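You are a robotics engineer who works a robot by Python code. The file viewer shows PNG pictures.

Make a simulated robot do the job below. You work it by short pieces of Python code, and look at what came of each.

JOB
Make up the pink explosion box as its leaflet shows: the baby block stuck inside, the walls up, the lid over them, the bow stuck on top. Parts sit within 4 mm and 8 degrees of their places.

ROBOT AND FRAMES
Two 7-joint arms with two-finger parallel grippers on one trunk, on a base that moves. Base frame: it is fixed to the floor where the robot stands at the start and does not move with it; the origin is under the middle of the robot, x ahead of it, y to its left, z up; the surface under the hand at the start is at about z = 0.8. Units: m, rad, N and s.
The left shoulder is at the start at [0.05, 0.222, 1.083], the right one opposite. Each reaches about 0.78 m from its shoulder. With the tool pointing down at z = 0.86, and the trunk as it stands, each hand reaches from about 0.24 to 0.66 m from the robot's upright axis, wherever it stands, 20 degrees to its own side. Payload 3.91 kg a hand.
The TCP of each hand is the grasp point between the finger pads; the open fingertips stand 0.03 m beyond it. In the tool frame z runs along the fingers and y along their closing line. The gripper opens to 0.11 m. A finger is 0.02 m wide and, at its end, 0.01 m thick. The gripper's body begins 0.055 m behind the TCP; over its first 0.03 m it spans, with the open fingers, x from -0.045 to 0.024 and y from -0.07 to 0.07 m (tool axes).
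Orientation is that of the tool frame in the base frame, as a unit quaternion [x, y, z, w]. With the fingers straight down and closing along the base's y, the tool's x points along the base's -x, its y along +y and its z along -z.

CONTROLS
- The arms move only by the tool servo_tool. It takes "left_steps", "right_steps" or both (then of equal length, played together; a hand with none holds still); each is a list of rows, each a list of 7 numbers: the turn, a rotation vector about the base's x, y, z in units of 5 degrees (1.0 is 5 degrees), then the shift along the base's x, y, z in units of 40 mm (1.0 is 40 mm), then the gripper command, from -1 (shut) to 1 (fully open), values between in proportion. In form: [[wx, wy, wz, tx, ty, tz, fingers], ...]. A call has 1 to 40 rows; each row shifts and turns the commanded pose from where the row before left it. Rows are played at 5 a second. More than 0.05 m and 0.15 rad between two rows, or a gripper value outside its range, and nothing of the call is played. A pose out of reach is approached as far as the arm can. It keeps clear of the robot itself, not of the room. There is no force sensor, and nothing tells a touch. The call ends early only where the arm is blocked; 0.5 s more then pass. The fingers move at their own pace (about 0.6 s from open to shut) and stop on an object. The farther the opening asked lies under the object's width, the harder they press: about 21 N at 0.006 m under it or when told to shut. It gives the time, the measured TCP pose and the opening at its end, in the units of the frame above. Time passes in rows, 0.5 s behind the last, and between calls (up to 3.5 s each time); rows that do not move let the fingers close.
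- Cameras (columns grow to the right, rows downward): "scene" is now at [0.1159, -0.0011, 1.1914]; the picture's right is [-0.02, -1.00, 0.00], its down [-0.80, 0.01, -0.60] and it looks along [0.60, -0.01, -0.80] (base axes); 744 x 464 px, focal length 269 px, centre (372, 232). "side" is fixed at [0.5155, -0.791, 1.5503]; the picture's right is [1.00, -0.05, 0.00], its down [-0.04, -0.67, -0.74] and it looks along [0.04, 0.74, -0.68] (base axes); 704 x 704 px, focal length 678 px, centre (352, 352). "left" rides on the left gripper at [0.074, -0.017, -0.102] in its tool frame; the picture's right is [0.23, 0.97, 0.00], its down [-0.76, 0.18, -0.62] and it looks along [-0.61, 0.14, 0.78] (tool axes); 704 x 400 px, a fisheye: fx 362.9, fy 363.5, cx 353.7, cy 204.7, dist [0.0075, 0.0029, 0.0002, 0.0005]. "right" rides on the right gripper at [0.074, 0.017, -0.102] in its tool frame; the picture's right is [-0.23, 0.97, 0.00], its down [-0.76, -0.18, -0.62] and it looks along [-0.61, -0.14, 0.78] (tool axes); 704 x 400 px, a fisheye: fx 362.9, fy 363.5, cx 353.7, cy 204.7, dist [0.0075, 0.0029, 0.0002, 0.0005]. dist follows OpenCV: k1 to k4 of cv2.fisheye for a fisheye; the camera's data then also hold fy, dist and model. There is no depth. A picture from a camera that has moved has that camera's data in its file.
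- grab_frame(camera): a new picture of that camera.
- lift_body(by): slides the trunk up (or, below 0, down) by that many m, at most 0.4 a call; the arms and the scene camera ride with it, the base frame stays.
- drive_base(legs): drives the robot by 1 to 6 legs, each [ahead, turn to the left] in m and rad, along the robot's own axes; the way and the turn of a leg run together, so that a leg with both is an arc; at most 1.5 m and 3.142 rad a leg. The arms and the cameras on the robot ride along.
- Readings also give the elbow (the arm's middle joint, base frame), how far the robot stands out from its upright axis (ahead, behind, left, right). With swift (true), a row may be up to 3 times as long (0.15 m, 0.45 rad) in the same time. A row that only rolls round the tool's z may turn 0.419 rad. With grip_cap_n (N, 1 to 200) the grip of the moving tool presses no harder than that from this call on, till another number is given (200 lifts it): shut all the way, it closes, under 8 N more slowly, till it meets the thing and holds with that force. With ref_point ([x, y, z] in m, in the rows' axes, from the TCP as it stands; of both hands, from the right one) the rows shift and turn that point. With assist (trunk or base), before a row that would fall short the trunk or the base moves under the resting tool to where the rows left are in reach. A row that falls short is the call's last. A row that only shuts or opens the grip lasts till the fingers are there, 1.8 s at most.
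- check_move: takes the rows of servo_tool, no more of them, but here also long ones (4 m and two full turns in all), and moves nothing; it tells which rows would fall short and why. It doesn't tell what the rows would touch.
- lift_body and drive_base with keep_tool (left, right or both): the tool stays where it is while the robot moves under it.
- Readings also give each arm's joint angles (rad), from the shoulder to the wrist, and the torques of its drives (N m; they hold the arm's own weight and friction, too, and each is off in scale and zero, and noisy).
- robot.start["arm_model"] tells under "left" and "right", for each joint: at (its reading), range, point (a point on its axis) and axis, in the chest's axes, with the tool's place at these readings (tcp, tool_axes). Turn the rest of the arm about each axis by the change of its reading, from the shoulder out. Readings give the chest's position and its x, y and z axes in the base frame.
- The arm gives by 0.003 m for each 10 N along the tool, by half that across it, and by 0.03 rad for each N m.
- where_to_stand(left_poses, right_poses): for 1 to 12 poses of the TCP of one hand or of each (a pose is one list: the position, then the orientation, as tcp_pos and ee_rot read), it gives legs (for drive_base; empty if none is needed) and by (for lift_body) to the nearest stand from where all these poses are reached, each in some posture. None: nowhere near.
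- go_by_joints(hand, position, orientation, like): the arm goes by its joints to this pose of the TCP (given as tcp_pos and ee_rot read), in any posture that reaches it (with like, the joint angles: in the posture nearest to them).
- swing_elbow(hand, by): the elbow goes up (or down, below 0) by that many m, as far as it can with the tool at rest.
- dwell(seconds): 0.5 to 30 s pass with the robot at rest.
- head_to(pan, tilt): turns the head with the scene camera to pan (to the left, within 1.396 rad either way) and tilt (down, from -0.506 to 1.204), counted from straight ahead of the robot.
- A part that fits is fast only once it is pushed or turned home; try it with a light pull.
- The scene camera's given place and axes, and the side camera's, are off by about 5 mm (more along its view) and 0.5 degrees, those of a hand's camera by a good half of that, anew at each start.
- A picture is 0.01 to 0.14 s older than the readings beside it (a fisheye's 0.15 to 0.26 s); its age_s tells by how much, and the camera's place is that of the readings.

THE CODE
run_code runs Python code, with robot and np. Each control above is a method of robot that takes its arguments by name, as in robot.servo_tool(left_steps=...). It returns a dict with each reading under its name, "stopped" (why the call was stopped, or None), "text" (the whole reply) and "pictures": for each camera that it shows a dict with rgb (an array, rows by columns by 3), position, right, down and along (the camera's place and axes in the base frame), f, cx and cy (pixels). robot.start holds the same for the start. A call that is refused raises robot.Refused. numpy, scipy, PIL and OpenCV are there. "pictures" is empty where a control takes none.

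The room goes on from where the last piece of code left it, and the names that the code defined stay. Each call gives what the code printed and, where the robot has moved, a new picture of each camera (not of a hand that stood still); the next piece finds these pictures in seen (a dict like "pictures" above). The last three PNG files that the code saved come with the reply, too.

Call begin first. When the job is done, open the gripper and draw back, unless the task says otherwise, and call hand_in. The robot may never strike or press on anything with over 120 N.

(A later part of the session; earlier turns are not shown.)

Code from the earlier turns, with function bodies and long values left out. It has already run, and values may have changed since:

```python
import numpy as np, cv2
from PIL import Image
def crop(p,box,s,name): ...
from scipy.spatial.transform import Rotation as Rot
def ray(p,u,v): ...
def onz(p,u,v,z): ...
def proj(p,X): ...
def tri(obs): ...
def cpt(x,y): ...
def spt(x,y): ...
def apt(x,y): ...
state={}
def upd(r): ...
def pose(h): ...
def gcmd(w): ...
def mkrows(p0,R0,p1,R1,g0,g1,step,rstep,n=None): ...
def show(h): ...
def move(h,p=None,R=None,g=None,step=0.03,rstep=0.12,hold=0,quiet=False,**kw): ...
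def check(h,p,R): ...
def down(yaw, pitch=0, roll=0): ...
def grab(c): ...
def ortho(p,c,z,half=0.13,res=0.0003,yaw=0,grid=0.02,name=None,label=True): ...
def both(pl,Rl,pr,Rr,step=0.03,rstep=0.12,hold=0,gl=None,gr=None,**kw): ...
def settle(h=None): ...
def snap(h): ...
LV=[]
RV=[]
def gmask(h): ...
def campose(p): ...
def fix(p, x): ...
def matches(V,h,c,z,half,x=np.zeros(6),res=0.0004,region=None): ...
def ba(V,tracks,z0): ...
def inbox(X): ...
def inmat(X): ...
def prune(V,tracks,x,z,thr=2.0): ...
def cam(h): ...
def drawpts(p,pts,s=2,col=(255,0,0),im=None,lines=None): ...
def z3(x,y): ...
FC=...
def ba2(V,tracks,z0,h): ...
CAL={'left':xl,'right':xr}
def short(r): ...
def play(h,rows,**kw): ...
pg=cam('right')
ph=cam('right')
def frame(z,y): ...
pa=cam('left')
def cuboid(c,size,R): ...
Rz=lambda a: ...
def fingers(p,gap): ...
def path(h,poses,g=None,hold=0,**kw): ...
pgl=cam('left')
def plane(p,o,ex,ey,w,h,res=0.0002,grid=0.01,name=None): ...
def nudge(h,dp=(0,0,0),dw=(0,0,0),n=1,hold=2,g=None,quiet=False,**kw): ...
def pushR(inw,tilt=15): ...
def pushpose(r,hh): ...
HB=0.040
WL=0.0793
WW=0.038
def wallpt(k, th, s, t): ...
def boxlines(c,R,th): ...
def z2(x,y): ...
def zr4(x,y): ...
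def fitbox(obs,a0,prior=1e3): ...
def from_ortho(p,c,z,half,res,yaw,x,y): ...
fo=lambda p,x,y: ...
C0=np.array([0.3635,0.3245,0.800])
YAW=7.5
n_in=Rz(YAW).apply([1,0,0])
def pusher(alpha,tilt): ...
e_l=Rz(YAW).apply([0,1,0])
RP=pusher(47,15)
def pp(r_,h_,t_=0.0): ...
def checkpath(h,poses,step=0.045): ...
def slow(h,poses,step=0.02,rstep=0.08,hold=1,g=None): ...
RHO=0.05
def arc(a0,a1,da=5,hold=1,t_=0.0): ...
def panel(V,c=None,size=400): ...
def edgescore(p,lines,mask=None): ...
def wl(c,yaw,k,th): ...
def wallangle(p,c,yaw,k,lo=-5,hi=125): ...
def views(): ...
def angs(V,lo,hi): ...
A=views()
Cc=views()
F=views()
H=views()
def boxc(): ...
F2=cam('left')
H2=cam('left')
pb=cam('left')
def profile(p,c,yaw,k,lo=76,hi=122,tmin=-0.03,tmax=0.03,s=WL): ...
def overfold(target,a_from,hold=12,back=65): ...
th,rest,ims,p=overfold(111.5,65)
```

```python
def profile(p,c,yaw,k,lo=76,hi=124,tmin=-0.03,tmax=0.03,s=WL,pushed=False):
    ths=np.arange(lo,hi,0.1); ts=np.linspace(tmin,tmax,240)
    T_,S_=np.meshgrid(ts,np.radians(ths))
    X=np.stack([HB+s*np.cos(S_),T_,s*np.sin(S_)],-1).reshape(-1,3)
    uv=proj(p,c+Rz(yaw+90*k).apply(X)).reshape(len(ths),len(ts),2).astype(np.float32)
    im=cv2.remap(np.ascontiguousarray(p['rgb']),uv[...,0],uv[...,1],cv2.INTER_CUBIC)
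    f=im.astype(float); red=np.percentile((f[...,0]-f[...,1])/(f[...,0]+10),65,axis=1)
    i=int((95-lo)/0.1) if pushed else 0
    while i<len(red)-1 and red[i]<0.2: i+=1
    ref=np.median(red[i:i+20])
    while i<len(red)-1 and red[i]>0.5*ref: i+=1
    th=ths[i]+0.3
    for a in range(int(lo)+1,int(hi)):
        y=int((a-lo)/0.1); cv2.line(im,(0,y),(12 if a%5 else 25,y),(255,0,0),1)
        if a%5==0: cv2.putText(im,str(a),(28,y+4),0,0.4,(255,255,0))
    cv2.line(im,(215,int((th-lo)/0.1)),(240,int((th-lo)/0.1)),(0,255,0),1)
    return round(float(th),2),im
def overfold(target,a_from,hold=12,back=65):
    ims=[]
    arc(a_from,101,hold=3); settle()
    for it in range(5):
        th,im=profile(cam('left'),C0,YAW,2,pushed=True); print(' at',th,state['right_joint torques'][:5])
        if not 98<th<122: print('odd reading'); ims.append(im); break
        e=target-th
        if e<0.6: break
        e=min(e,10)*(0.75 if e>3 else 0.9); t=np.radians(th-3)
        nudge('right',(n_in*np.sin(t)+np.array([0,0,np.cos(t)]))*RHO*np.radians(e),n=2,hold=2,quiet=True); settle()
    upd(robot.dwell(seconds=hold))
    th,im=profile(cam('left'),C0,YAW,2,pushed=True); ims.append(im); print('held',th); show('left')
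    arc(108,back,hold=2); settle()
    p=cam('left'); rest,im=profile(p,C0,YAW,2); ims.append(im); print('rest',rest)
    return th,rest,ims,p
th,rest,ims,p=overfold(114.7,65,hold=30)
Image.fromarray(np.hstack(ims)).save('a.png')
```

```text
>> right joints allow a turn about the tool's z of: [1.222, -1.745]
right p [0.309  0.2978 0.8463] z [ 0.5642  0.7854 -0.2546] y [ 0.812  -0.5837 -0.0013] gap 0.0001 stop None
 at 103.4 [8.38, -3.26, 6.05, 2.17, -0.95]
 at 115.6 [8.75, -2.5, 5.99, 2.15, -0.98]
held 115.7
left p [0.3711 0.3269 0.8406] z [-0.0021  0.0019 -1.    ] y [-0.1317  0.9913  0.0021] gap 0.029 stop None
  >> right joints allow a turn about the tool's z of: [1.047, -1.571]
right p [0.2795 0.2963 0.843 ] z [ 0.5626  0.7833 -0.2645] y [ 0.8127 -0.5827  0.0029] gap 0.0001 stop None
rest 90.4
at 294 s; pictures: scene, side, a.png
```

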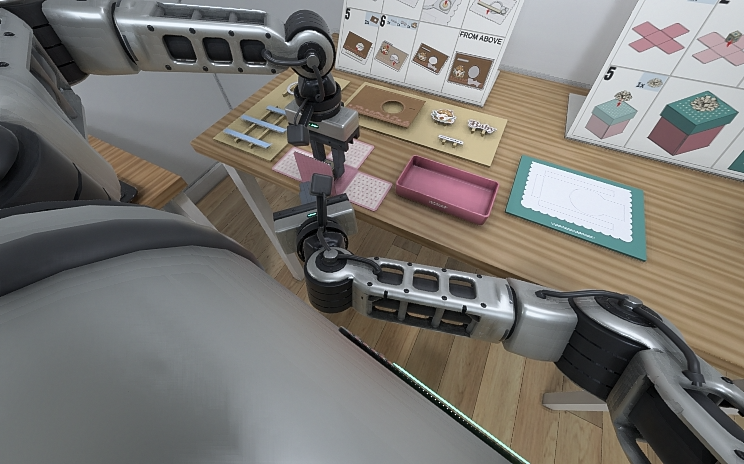

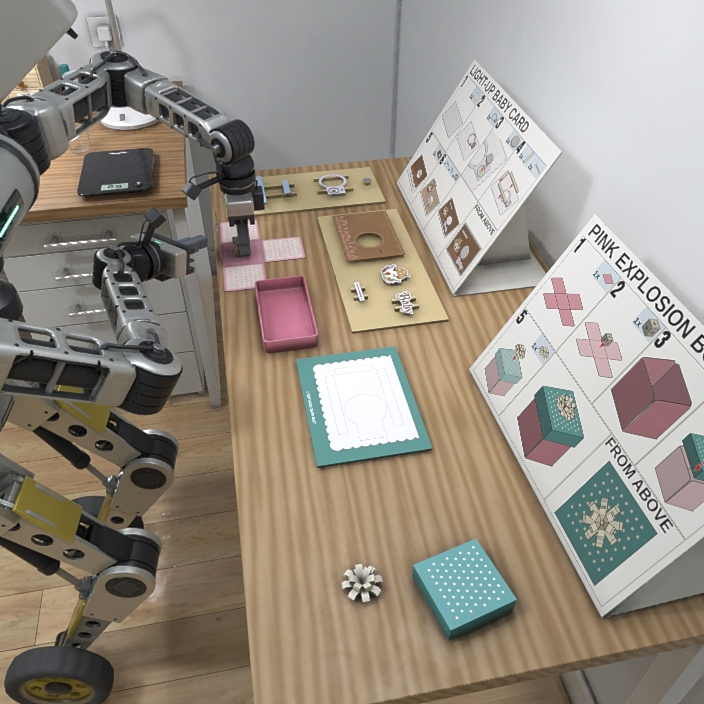

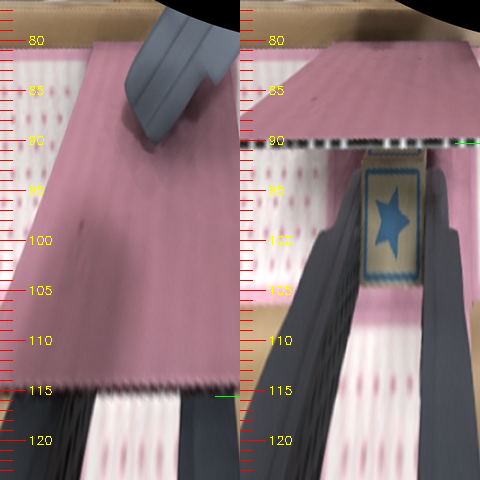

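```python
PARK=(0.07,0.055,-0.085)
slow('right',[(pp(*PARK),RP)])
def turnbox(deg,Cnew=None,mid=(0.004,0.008,0.0),yaw_now=None):
    T,Q=pose('left'); off=Q.inv().apply(C0-T); print('off',off)
    nudge('left',(0,0,0.014),n=5,hold=1)
    Cn=C0 if Cnew is None else Cnew
    n=int(abs(deg)/4); ps=[]
    for i in range(1,n+1):
        s=i/n; s=s*s*(3-2*s)*0.5+s*0.5
        w=min(1,min(s,1-s)*abs(deg)/10)
        Qi=Rz(deg*s)*down(YAW); c=C0+(Cn-C0)*s+np.array(mid)*w+[0,0,0.010]
        ps.append((c-Qi.apply(off),Qi))
    path('left',ps,hold=2); settle()
    return off,ps[-1]
off,(q,Q)=turnbox(180)
V=[cam('left'),cam('right'),grab('scene'),grab('side')]
Image.fromarray(panel(V)).save('a.png')
```

```text
>> right joints allow a turn about the tool's z of: [1.745, -1.571]
right p [0.2416 0.2037 0.8537] z [ 0.5574  0.7874 -0.2633] y [ 0.8161 -0.5779 -0.0005] gap 0.0001 stop None
off [ 0.0078 -0.0015  0.0406]
left p [0.3709 0.3264 0.85  ] z [-0.0041  0.0017 -1.    ] y [-0.1317  0.9913  0.0023] gap 0.029 stop None
  >> left joints allow a turn about the tool's z of: [3.491, -2.269]
  >> left joints allow a turn about the tool's z of: [3.84, -2.094]
left p [0.3561 0.3228 0.8501] z [ 0.0019  0.0021 -1.    ] y [ 0.1297 -0.9915 -0.0019] gap 0.029 stop None
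at 308 s; pictures: scene, right, left, side, a.png
```

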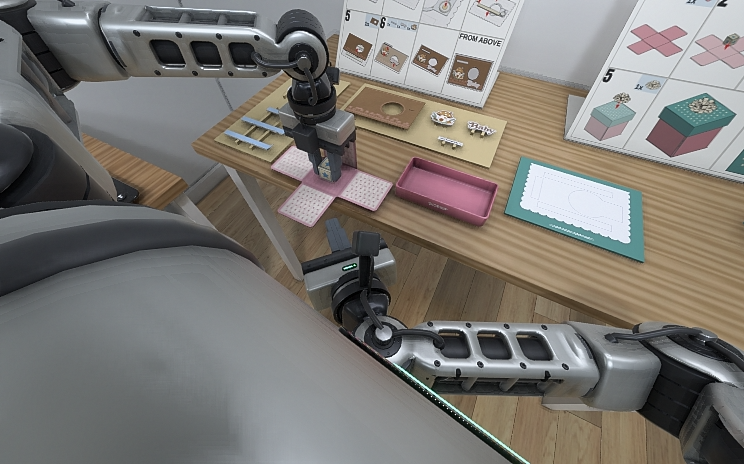

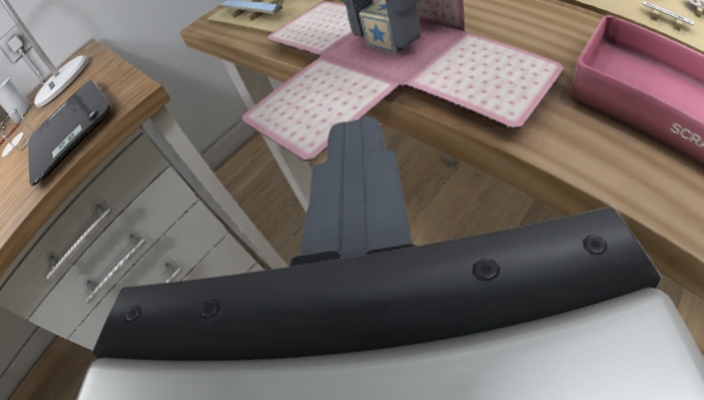

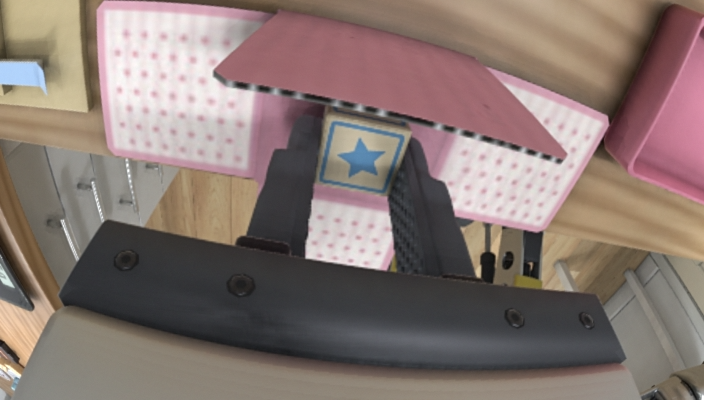

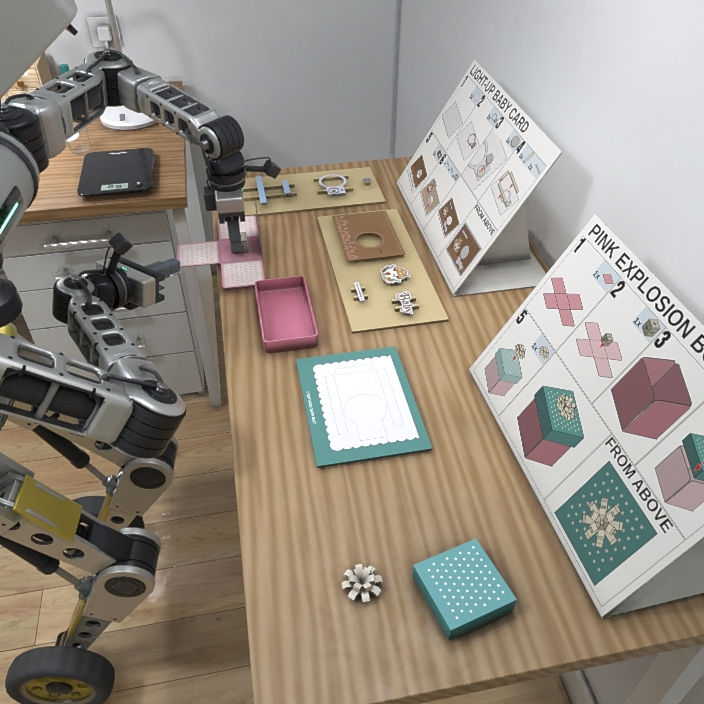

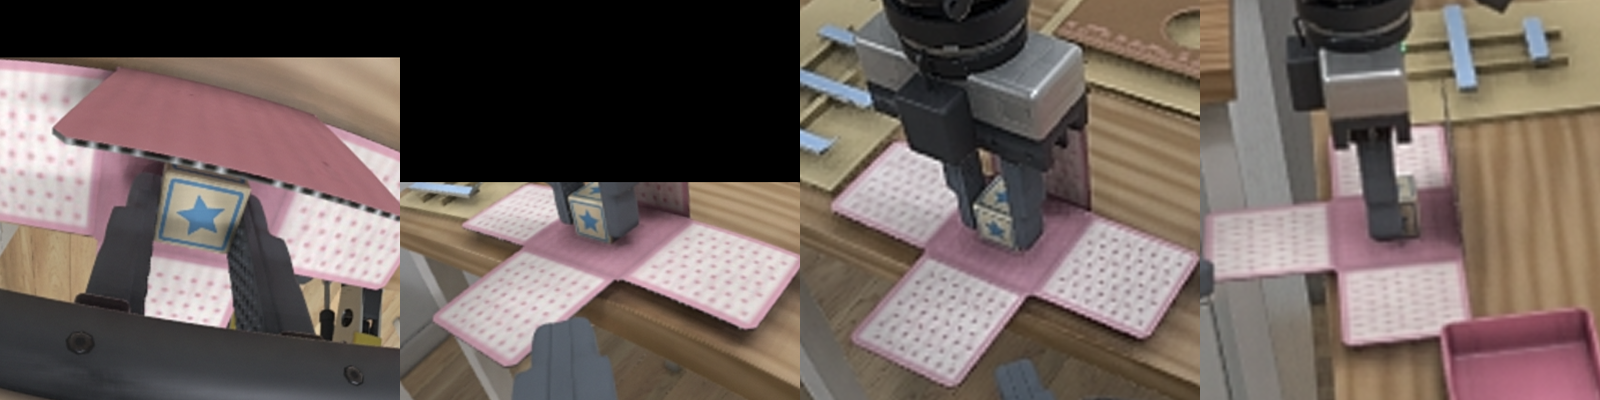

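```python
def setdown(q,Q):
    move('left',q+[0,0,-0.007],Q,step=0.004,hold=1)
    nudge('left',(0,0,-0.005),n=2,hold=2); print(state['left_joint torques'])
    nudge('left',(0,0,0.0015),hold=1,quiet=True)
    nudge('left',g=gcmd(0.036),hold=2)
    nudge('left',(0,0,0.085),n=8,hold=0)
setdown(q,Q)
T,_=pose('left')
path('left',[(T+(C0+n_in*0.0085+[0,0,T[2]-C0[2]]-T)*s,down(YAW+180*(1-s))) for s in np.linspace(0,1,25)[1:]],hold=1)
move('left',C0+n_in*0.0085+[0,0,0.075],down(YAW),step=0.012,hold=2); settle()
pb=cam('left')
Image.fromarray(np.hstack([ortho(pb,C0,0.829,yaw=YAW,half=0.06,res=0.0002,grid=0.01),ortho(pb,C0,0.8,yaw=YAW,half=0.06,res=0.0002,grid=0.01)])).save('a.png')
```

```text
>> left joints allow a turn about the tool's z of: [3.84, -2.094]
left p [0.3555 0.3209 0.8432] z [ 0.002   0.0001 -1.    ] y [ 0.1297 -0.9916  0.0001] gap 0.029 stop None
left p [0.3561 0.3221 0.839 ] z [ 0.0019  0.0021 -1.    ] y [ 0.1277 -0.9918 -0.0019] gap 0.029 stop None
[6.29, 0.79, 4.85, -1.2, 0.13, -0.07, 0.15]
left p [0.3555 0.3212 0.8416] z [-0.0003  0.004  -1.    ] y [ 0.1396 -0.9902 -0.004 ] gap 0.0358 stop None
left p [0.3557 0.3214 0.9248] z [-0.0001  0.002  -1.    ] y [ 0.1396 -0.9902 -0.002 ] gap 0.0358 stop None
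  >> left joints allow a turn about the tool's z of: [0.698, -5.236]
left p [0.3727 0.3259 0.9241] z [-0.0001  0.002  -1.    ] y [-0.1238  0.9923  0.002 ] gap 0.0358 stop None
  >> left joints allow a turn about the tool's z of: [0.698, -5.236]
left p [0.3706 0.3253 0.8753] z [ 0.  0. -1.] y [-0.1317  0.9913  0.    ] gap 0.0358 stop None
at 321 s; pictures: scene, left, side, a.png
```

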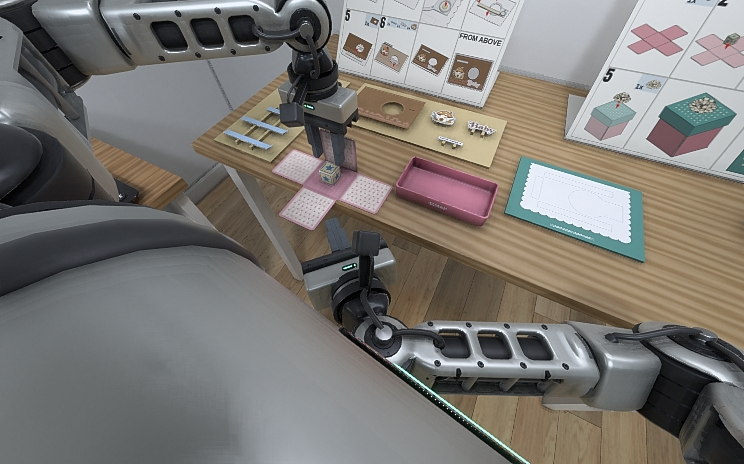

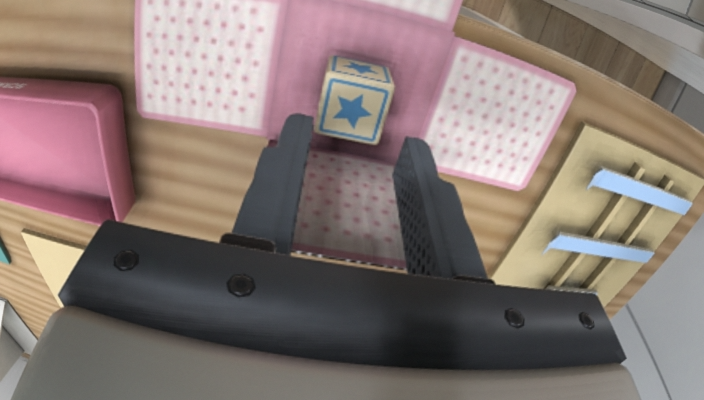

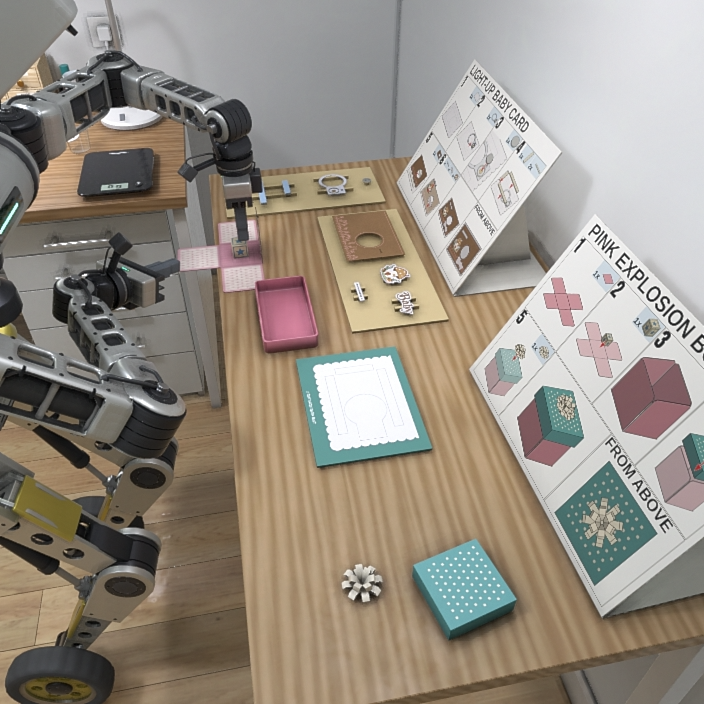

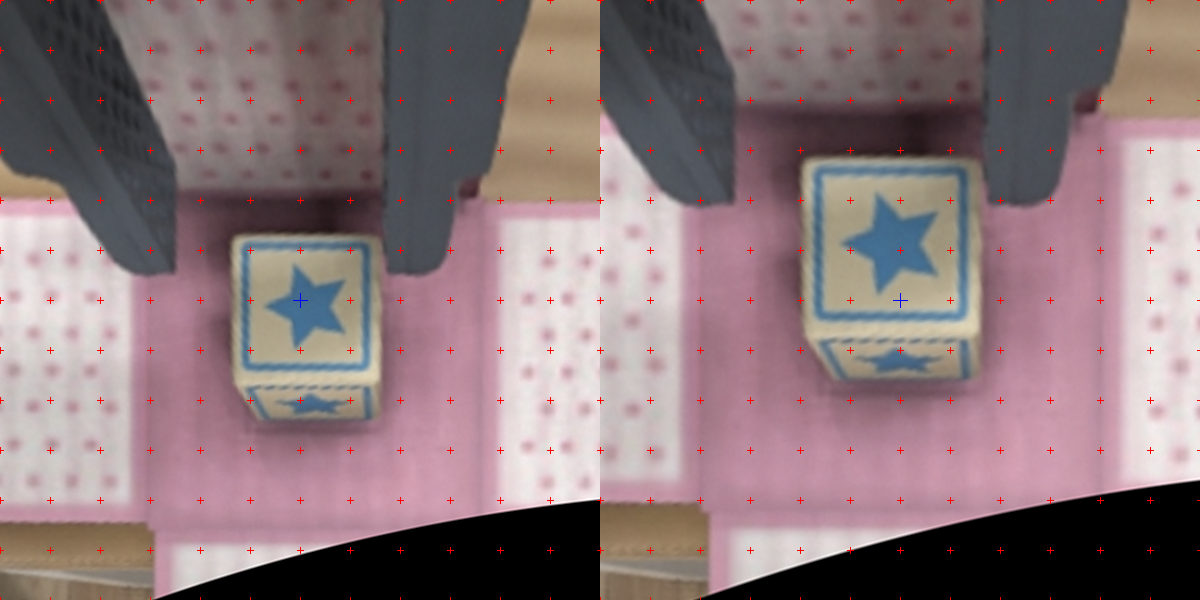

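```python
from scipy.optimize import minimize
def locate(p,c,yaw,flat=(1,3),hinge=(),fitz=True,extra=None):
    def lines(a):
        cc=c+np.array([a[0],a[1],a[2] if fitz else 0])*1e-3; L=[]
        for k in flat: L+=wl(cc,yaw+a[3],k,0)
        for k in hinge: L.append(tuple(cc+Rz(yaw+a[3]).apply(wallpt(k,0,0.0005,t)) for t in(-WW,WW)))
        if extra: L+=extra(cc,yaw+a[3])
        return L
    best=max(((edgescore(p,lines([x,y,0,0])),x,y) for x in np.arange(-3,3.1,0.5) for y in np.arange(-3,3.1,0.5)))
    s=minimize(lambda a:-edgescore(p,lines(a)),[best[1],best[2],0,0],method='Nelder-Mead',options=dict(initial_simplex=np.array([best[1],best[2],0,0])+np.vstack([np.zeros(4),np.diag([.4,.4,.8,.4])]),xatol=0.02,fatol=0.5))
    a=s.x; print('locate',a)
    return c+np.array([a[0],a[1],a[2] if fitz else 0])*1e-3,yaw+a[3]
c,y=locate(pb,C0,YAW); print(c,y)
def setframe(c,y):
    global C0,YAW,n_in,e_l
    C0=np.array(c); YAW=y; n_in=Rz(YAW).apply([1,0,0]); e_l=Rz(YAW).apply([0,1,0])
setframe([c[0],c[1],0.8],y)
def regrip(offx=0.0085):
    move('left',C0+n_in*offx+[0,0,0.062],down(YAW),step=0.008,hold=1)
    move('left',C0+n_in*offx+[0,0,0.0405],down(YAW),step=0.008,hold=2)
    nudge('left',g=-1,hold=3)
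    nudge('left',(0,0,-0.005),n=3,hold=2); print(state['left_joint torques']); settle()
regrip()
pb=cam('left'); c,y=locate(pb,C0,YAW); print(c,y)
Image.fromarray(drawpts(pb,[],2,lines=boxlines(c,Rz(y),np.radians([90,0,0,0])))[:600]).save('b.png')
```

```text
locate [-1.9853  1.7865 -0.2458 -0.1013]
[0.3615 0.3263 0.7998] 7.398710156895996
  >> left joints allow a turn about the tool's z of: [0.698, -5.236]
left p [0.3694 0.3267 0.8607] z [ 0.  0. -1.] y [-0.1337  0.991   0.    ] gap 0.0358 stop None
  >> left joints allow a turn about the tool's z of: [0.698, -5.236]
left p [0.3709 0.324  0.8594] z [ 0.0114 -0.0234 -0.9997] y [-0.1177  0.9927 -0.0246] gap 0.0365 stop None
left p [0.3733 0.3245 0.8592] z [ 0.0176 -0.0249 -0.9995] y [-0.1255  0.9917 -0.027 ] gap 0.0277 stop None
left p [0.3734 0.3245 0.8592] z [ 0.0155 -0.0231 -0.9996] y [-0.1236  0.992  -0.0248] gap 0.0274 stop None
[-5.28, 0.58, -5.78, -3.31, -1.27, -0.42, 0.07]
locate [-0.64   -0.6344  1.1028  0.1122]
[0.3609 0.3257 0.8011] 7.510949466435642
at 330 s; pictures: scene, left, side, b.png
```

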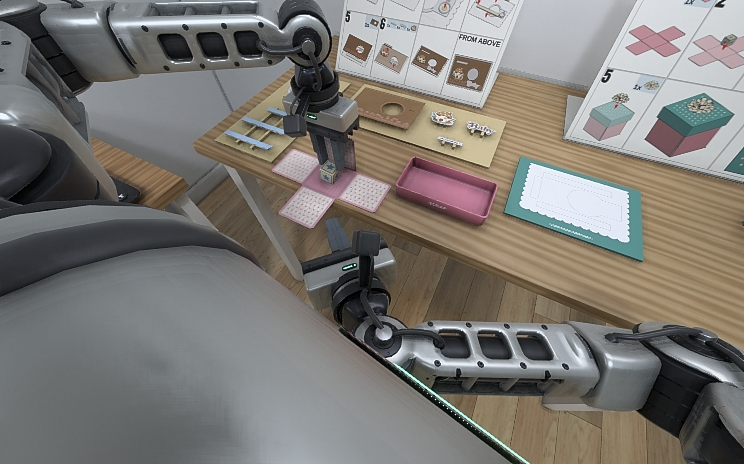

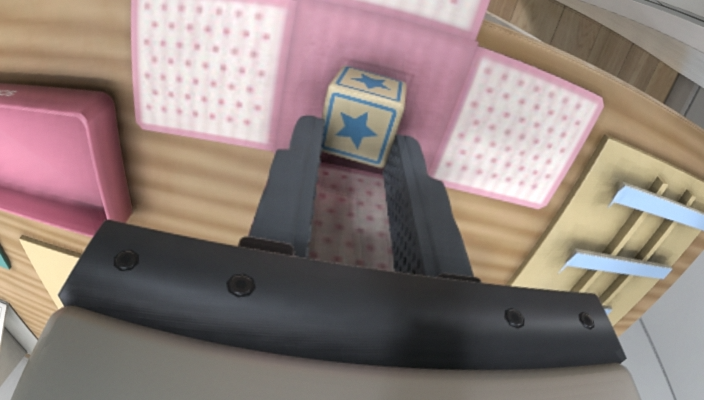

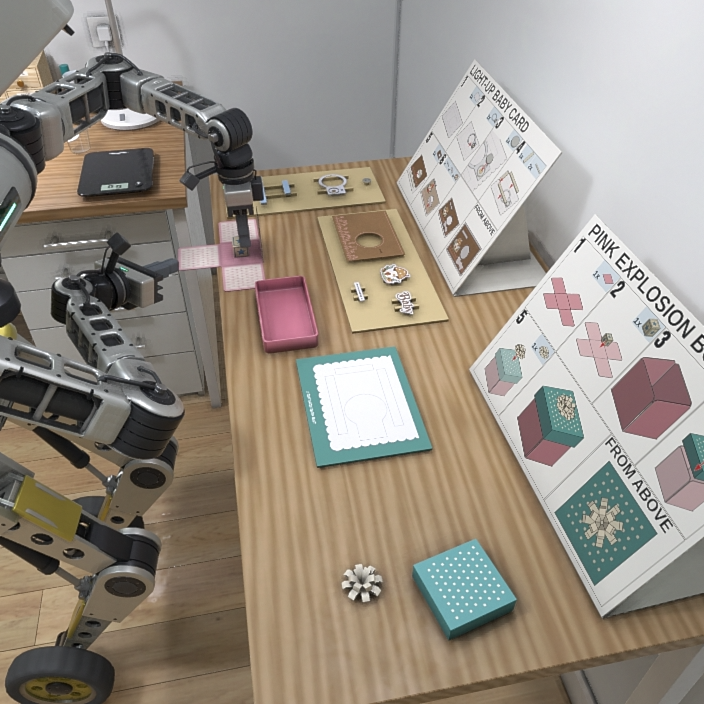

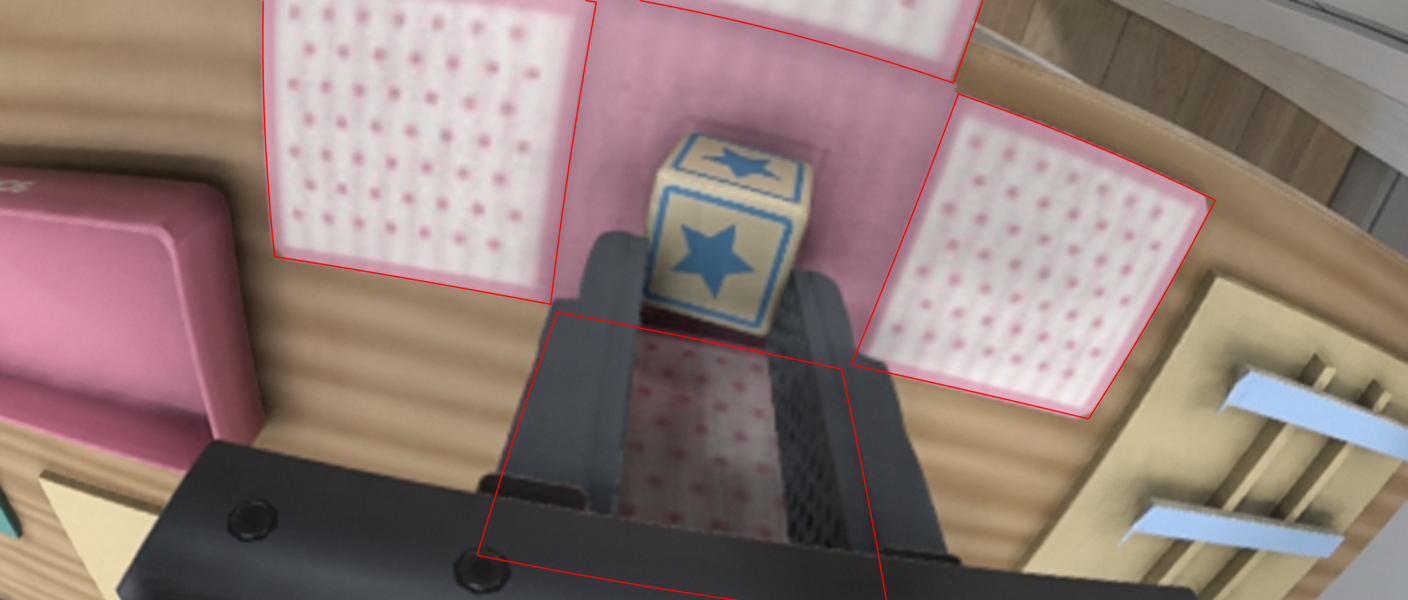

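```python
nudge('left',(0,0,0.034),n=5,hold=1,g=gcmd(0.028))
nudge('left',g=gcmd(0.042),hold=2); settle(); print(state['left_joint torques'])
pb=cam('left')
Image.fromarray(np.hstack([ortho(pb,C0,0.829,yaw=YAW,half=0.05,res=0.0002,grid=0.01),ortho(pb,C0,0.8,yaw=YAW,half=0.13,res=0.00052,grid=0.02)])).resize((1500,750),Image.LANCZOS).save('a.png')
T,Q=pose('left'); print(Rz(-YAW).apply(T-C0))
```

```text
left p [0.3704 0.3278 0.8726] z [ 0.0001 -0.002  -1.    ] y [-0.1277  0.9918 -0.002 ] gap 0.0298 stop None
left p [0.3709 0.3293 0.8706] z [ 0.0001 -0.002  -1.    ] y [-0.1277  0.9918 -0.002 ] gap 0.0419 stop None
[7.08, 1.37, 5.56, -1.53, 0.2, -0.15, 0.12]
[0.0097 0.0018 0.0705]
at 335 s; pictures: scene, left, side, a.png
```

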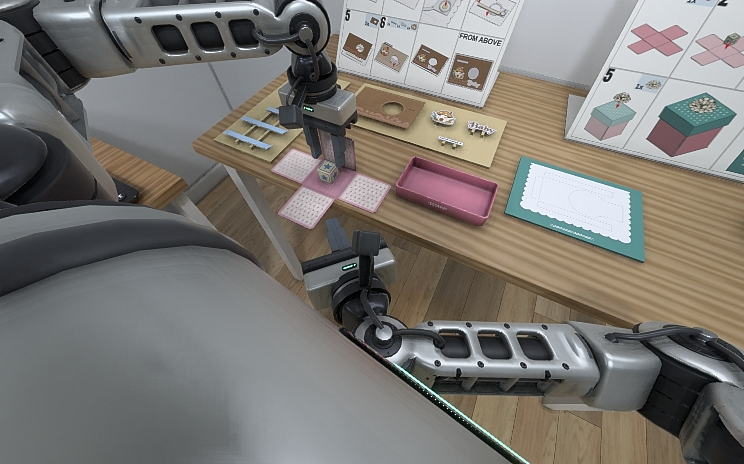

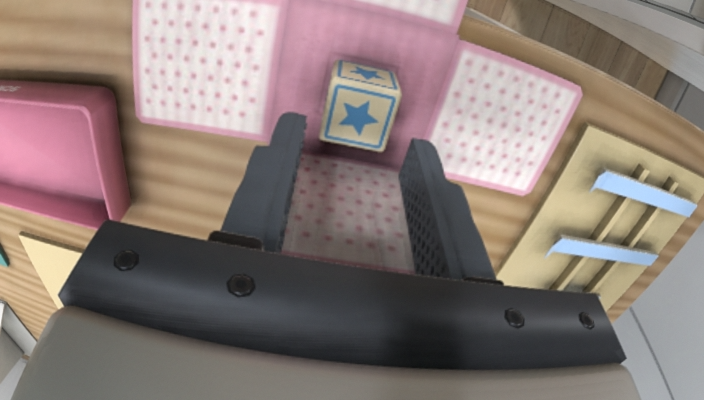

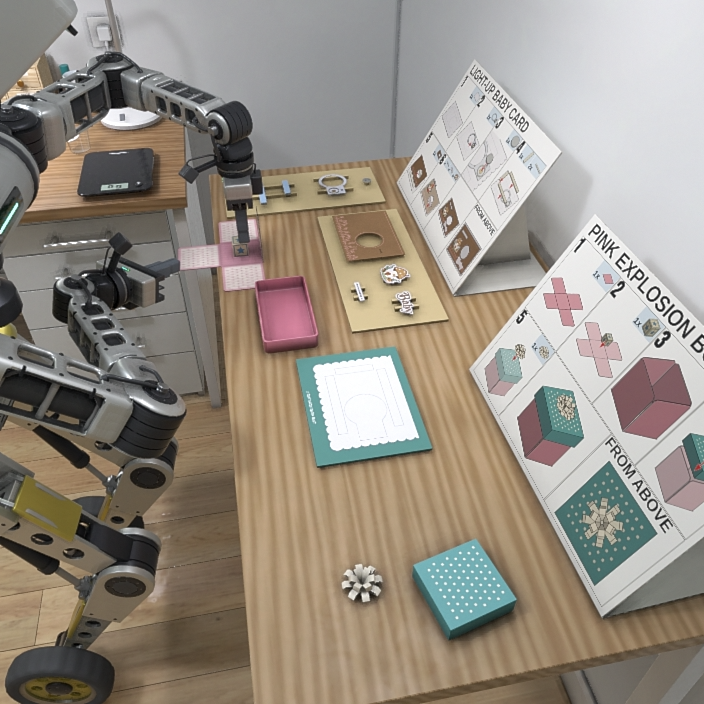

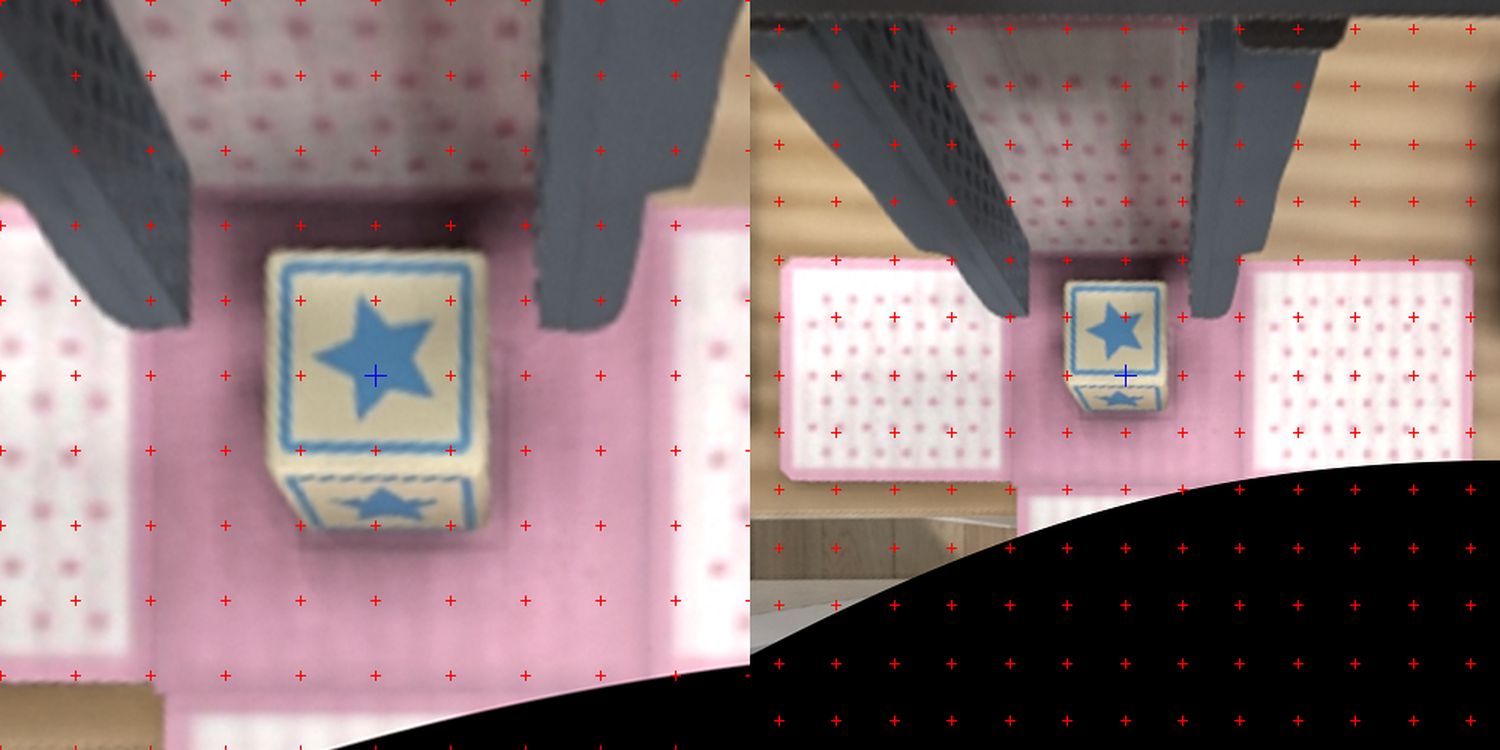

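```python
CT_={}
for h,V in (('left',LV+[pgl,pa]),('right',RV+[pg,ph])):
    os_=[];Ms=[]
    for v in V[:8]:
        w=fix(v,CAL[h]); o,M=campose(w); os_.append(v['R'].inv().apply(o-v['tcp'])); Ms.append(v['R'].inv()*Rot.from_matrix(M))
    CT_[h]=(np.mean(os_,0),Rot.concatenate(Ms).mean()); print(h,CT_[h][0],np.std(os_,0))
# refine on the fingertips, which are fixed in the tool frame
def toolcam(p,h,T=np.zeros(3),Q=Rot.identity()):
    q=dict(p); q.pop('_f',None); o,M=CT_[h]; q['position']=T+Q.apply(o); q['right'],q['down'],q['along']=(Q*M).as_matrix().T; return q
for h,v in (('left',LV[0]),('right',RV[0])):
    q=toolcam(v,h); print(h,(proj(q,np.array([c for c,_ in FC[h]]))-np.array([u for _,u in FC[h]])).ravel())
def cam(h):
    p=snap(h); return toolcam(p,h,p['tcp'],p['R'])
def blockfit(p,c,yaw,z=0.829):
    im=ortho(p,c,z,yaw=yaw,half=0.03,res=0.0001,grid=0).astype(float)
    blue=(im[...,2]-im[...,0])
    blue=np.clip(blue,0,60).astype(np.float32)
    best=None
    for hs in (118,120,122,124,126):
        K=np.zeros((300,300),np.float32); cv2.rectangle(K,(150-hs,150-hs),(149+hs,149+hs),1,14); K=cv2.GaussianBlur(K,(0,0),3)
        Cm=cv2.matchTemplate(blue,K,cv2.TM_CCORR)/K.sum(); a,b=np.unravel_index(Cm.argmax(),Cm.shape)
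        if best is None or Cm[a,b]>best[0]: best=(Cm[a,b],a,b,hs)
    _,a,b,hs=best
    return np.array([c[0],c[1],z])+Rz(yaw).apply([-(a-150)*1e-4,-(b-150)*1e-4,0]),hs
pb=cam('left'); cbk,hs=blockfit(pb,C0,YAW); c,y=locate(pb,C0,YAW)
print(hs,'block in tool',pb['R'].inv().apply(cbk-pb['tcp']),'block-box',Rz(-y).apply(cbk-c),c,y)
def descend(h,dz,step=0.004,tol=0.0035):
    z0=pose(h)[0][2]; done=0; n=int(np.ceil(dz/step))
    for i in range(n):
        nudge(h,(0,0,-dz/n),hold=1,quiet=True); done+=dz/n
        if pose(h)[0][2]-(z0-done)>tol:
            print('CONTACT',pose(h)[0][2],z0-done); nudge(h,(0,0,2*dz/n),n=2); return False
    show(h); return True
```

```text
left [ 0.0705 -0.0177 -0.0979] [0.0009 0.0007 0.0007]
right [ 0.0697  0.0137 -0.1   ] [0.0006 0.0009 0.0008]
left [ 0.6868 -0.2486  0.4725  0.4343  0.5421 -1.4312 -1.3186  0.4881]
right [-0.7751 -1.5673  1.0256  0.691  -1.4806 -0.6816 -0.8227  2.6931]
locate [ 0.6965  1.3223  0.3408 -0.0751]
120 block in tool [ 0.0079 -0.0001  0.0415] block-box [0.0009 0.0004 0.0287] [0.3622 0.3276 0.8003] 7.323643994154445
at 335 s; pictures: none, as the robot has not moved
```

```python
def regrip(offx=0.0085,press=0.005):
    for it in range(3):
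        pb=cam('left'); cbk,hs=blockfit(pb,C0,YAW); rel=Rz(-YAW).apply(cbk+n_in*offx-pb['tcp']); print('rel',rel,hs)
        if np.hypot(*rel[:2])<0.0009: break
        nudge('left',Rz(YAW).apply([rel[0],rel[1],0]),n=1,hold=2,quiet=True); settle()
    if np.hypot(*rel[:2])>0.002: print('not aligned'); return False
    if not descend('left',pose('left')[0][2]-0.8405): return False
    settle()
    pb=cam('left'); cbk,hs=blockfit(pb,C0,YAW); rel=Rz(-YAW).apply(cbk+n_in*offx-pb['tcp']); print('rel low',rel,hs)
    if abs(rel[1])>0.0007: nudge('left',e_l*rel[1],hold=2,quiet=True)
    nudge('left',g=-1,hold=3)
    nudge('left',(0,0,-press),n=3,hold=2); print(state['left_joint torques']); settle()
    return True
ok=regrip()
if ok:
    pb=cam('left'); c,y=locate(pb,C0,YAW); print(c,y); setframe(c,y); RP=pusher(47,15)
    Image.fromarray(drawpts(pb,[],2,lines=boxlines(c,Rz(y),np.radians([90,0,0,0])))[:600]).save('b.png')
    print('block-box',Rz(-y).apply(blockfit(pb,C0,YAW)[0]-c))
```

```text
rel [ 0.0006 -0.0002 -0.0415] 120
left p [0.3714 0.3288 0.8408] z [ 0.0001 -0.002  -1.    ] y [-0.1277  0.9918 -0.002 ] gap 0.0419 stop None
rel low [ 0.0008  0.0001 -0.0118] 120
left p [0.3714 0.3288 0.8408] z [ 0.0001 -0.002  -1.    ] y [-0.1277  0.9918 -0.002 ] gap 0.0288 stop None
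left p [0.3714 0.3287 0.8407] z [ 0.0001 -0.002  -1.    ] y [-0.1277  0.9918 -0.002 ] gap 0.0288 stop None
[4.54, 1.08, 3.16, -1.43, -0.01, -0.58, 0.15]
locate [1.2983 1.1502 0.2696 0.0499]
[0.3628 0.3274 0.8003] 7.448583621256755
block-box [0.0009 0.0002 0.0287]
at 343 s; pictures: scene, left, side, b.png
```

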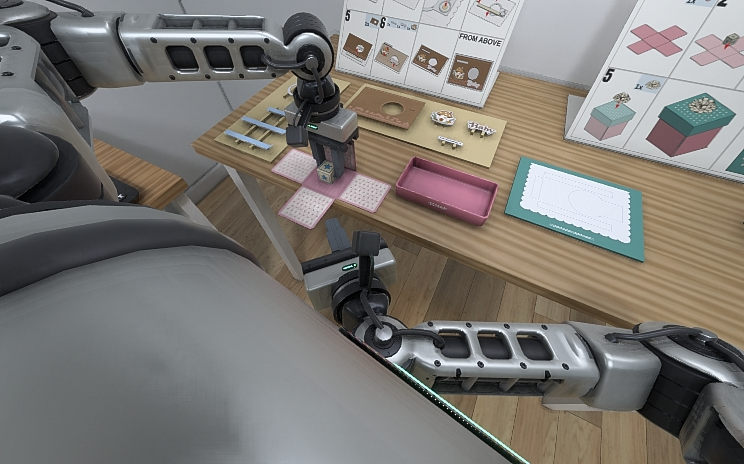

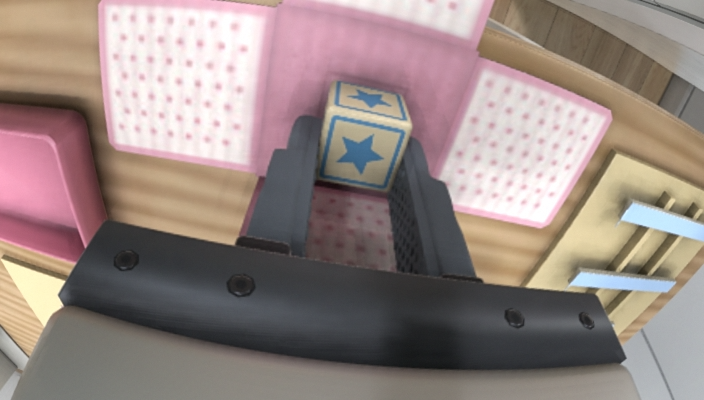

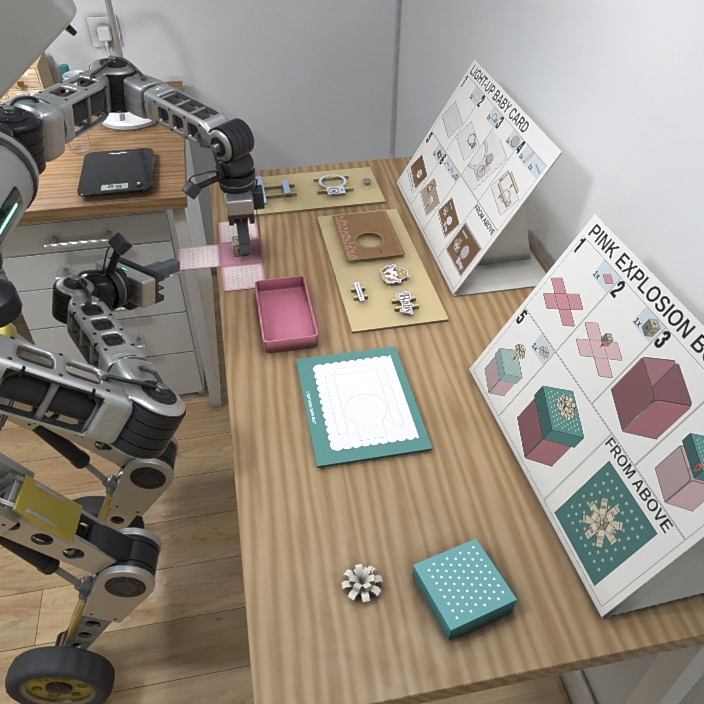

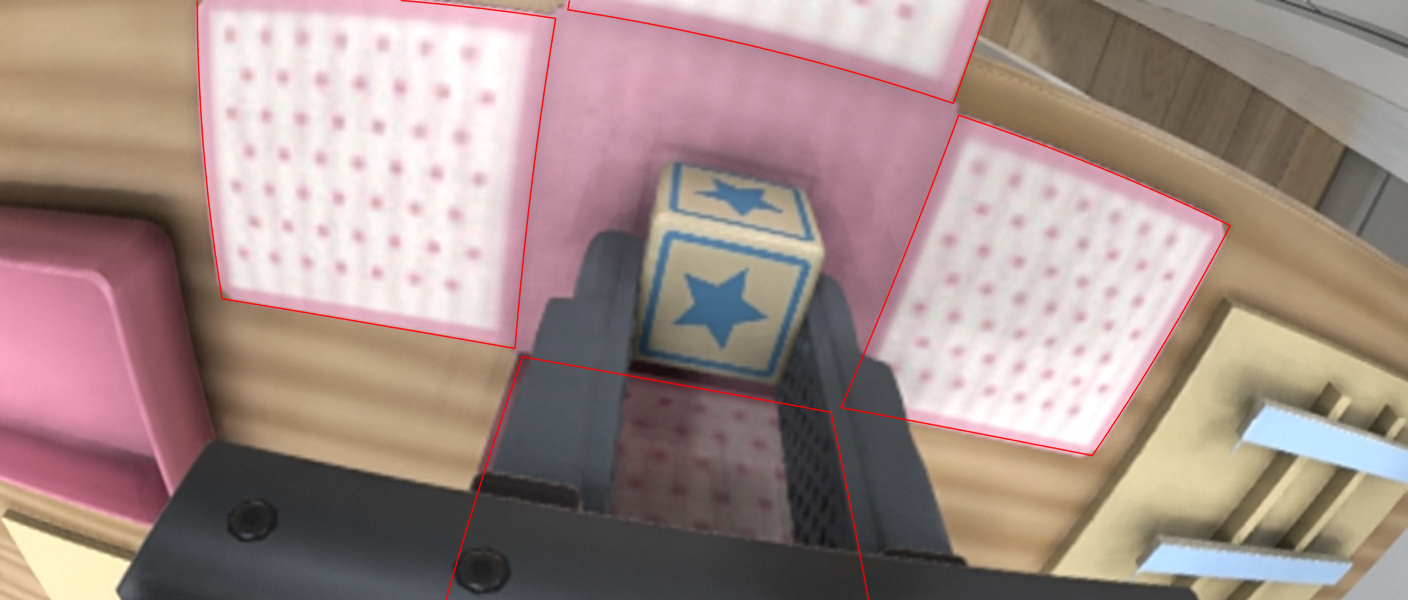

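```python
pA_rest=toolcam(p,'left',p['tcp'],p['R']); c,y=locate(pA_rest,np.array([0.3635,0.3245,0.8]),7.5); print('wall A again',profile(pA_rest,c,y,2)[0])
def under():
    slow('right',[(pp(0.05,0.05,-0.08),RP),(pp(0.05,-0.025,-0.08),RP),(pp(0.05,-0.025,0),RP)],step=0.015)
def overfold(target,a_from,hold=12,back=65,a1=101):
    ims=[]
    if a_from is not None: arc(a_from,a1,hold=3,da=4); settle()
    for it in range(7):
        th,im=profile(cam('left'),C0,YAW,2,pushed=True); print(' at',th,state['right_joint torques'][:5])
        if not 97<th<122: print('odd reading'); ims.append(im); break
        e=target-th
        if e<0.5: break
        e=min(e,10)*(0.55 if e>3 else 0.7); t=np.radians(th-3)
        nudge('right',(n_in*np.sin(t)+np.array([0,0,np.cos(t)]))*RHO*np.radians(e),n=2,hold=2,quiet=True); settle()
    upd(robot.dwell(seconds=hold))
    th,im=profile(cam('left'),C0,YAW,2,pushed=True); ims.append(im); print('held',th); show('left')
    arc(108,back,hold=2); settle()
    p=cam('left'); rest,im=profile(p,C0,YAW,2); ims.append(im); print('rest',rest)
    return th,rest,ims,p
under()
th,rest,ims,p=overfold(114.2,-25,hold=30)
c,y=locate(p,C0,YAW); print(profile(p,c,y,2)[0])
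Image.fromarray(np.hstack(ims)).save('a.png')
```

```text
locate [ 1.6869  3.5975 -0.1141 -0.1984]
wall A again 90.1
  >> right joints allow a turn about the tool's z of: [0.698, -0.524]
right p [0.2504 0.2944 0.774 ] z [ 0.5648  0.7836 -0.259 ] y [ 0.8114 -0.5844  0.0013] gap 0.0001 stop None
  >> right joints allow a turn about the tool's z of: [1.047, -1.745]
right p [0.3073 0.3018 0.8467] z [ 0.5637  0.7845 -0.2583] y [ 0.8121 -0.5836 -0.0001] gap 0.0001 stop None
 at 105.6 [8.73, -2.97, 5.99, 2.05, -1.06]
 at 113.0 [9.0, -3.22, 6.26, 2.29, -1.09]
 at 113.9 [8.33, -3.1, 5.96, 2.19, -0.84]
held 113.9
left p [0.3715 0.3287 0.8406] z [ 0.0042 -0.0037 -1.    ] y [-0.1277  0.9918 -0.0042] gap 0.0288 stop None
  >> right joints allow a turn about the tool's z of: [1.047, -1.571]
right p [0.2783 0.2986 0.8448] z [ 0.5574  0.7892 -0.2578] y [ 0.8169 -0.5767  0.0007] gap 0.0001 stop None
rest 88.8
locate [-0.0494 -0.1286  0.5219 -0.0059]
88.7
at 389 s; pictures: scene, right, side, a.png
```

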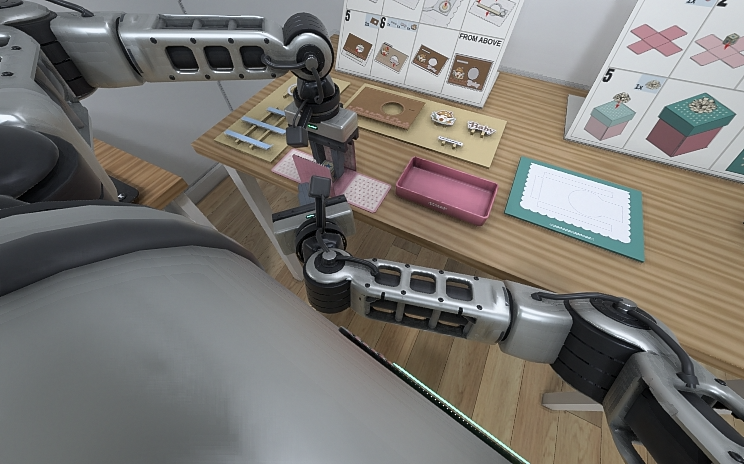

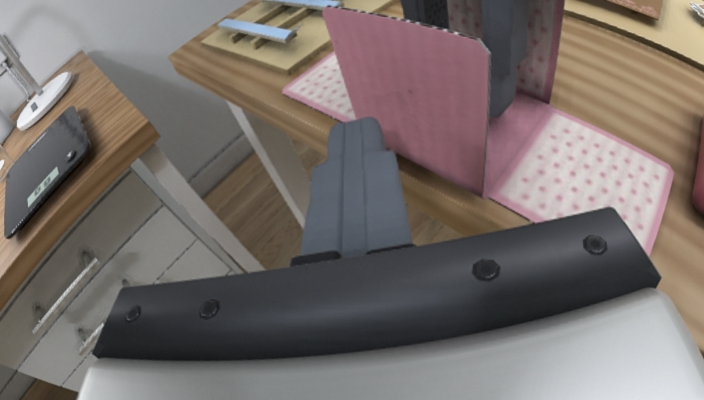

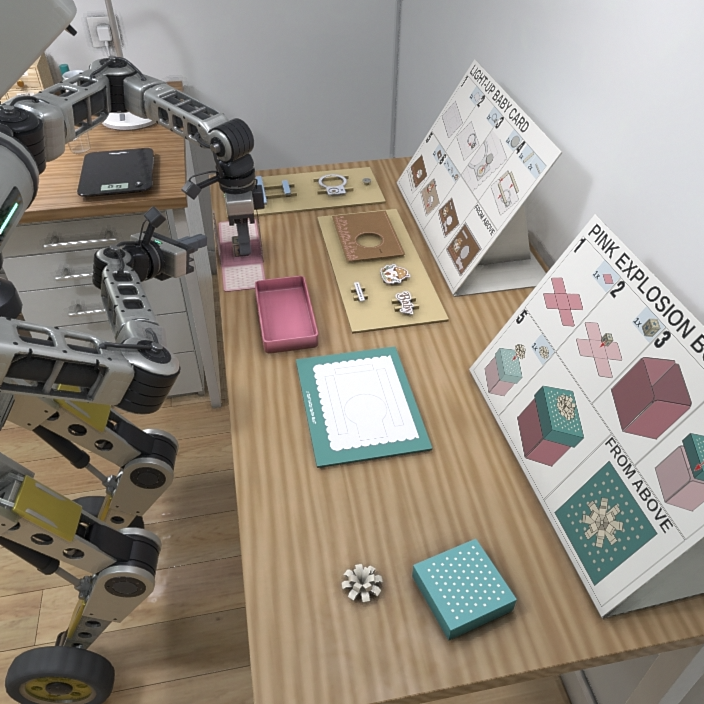

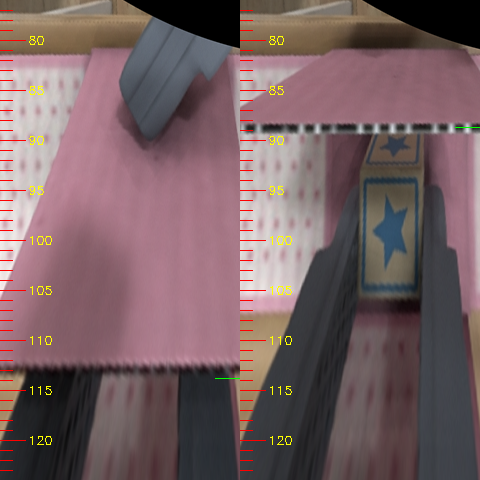

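```python
th,rest,ims,p=overfold(115.7,65,hold=30)
c,y=locate(p,C0,YAW); print(profile(p,c,y,2)[0])
Image.fromarray(np.hstack(ims)).save('a.png')
```

```text
>> right joints allow a turn about the tool's z of: [1.047, -1.745]
right p [0.3101 0.3013 0.8456] z [ 0.5624  0.7861 -0.2565] y [ 0.8131 -0.5821 -0.001 ] gap 0.0001 stop None
 at 109.7 [8.44, -3.3, 6.03, 2.33, -0.99]
 at 113.7 [8.71, -3.59, 6.09, 2.12, -1.04]
 at 116.7 [8.29, -3.59, 5.95, 2.2, -0.86]
held 116.3
left p [0.3716 0.3286 0.8405] z [ 0.0042 -0.0037 -1.    ] y [-0.1277  0.9918 -0.0042] gap 0.0288 stop None
  >> right joints allow a turn about the tool's z of: [1.047, -1.571]
right p [0.2792 0.2992 0.8455] z [ 0.5634  0.7851 -0.2572] y [ 0.8125 -0.583   0.0004] gap 0.0001 stop None
rest 90.6
locate [-0.0411 -0.2034  0.3935 -0.007 ]
90.5
at 428 s; pictures: scene, side, a.png
```

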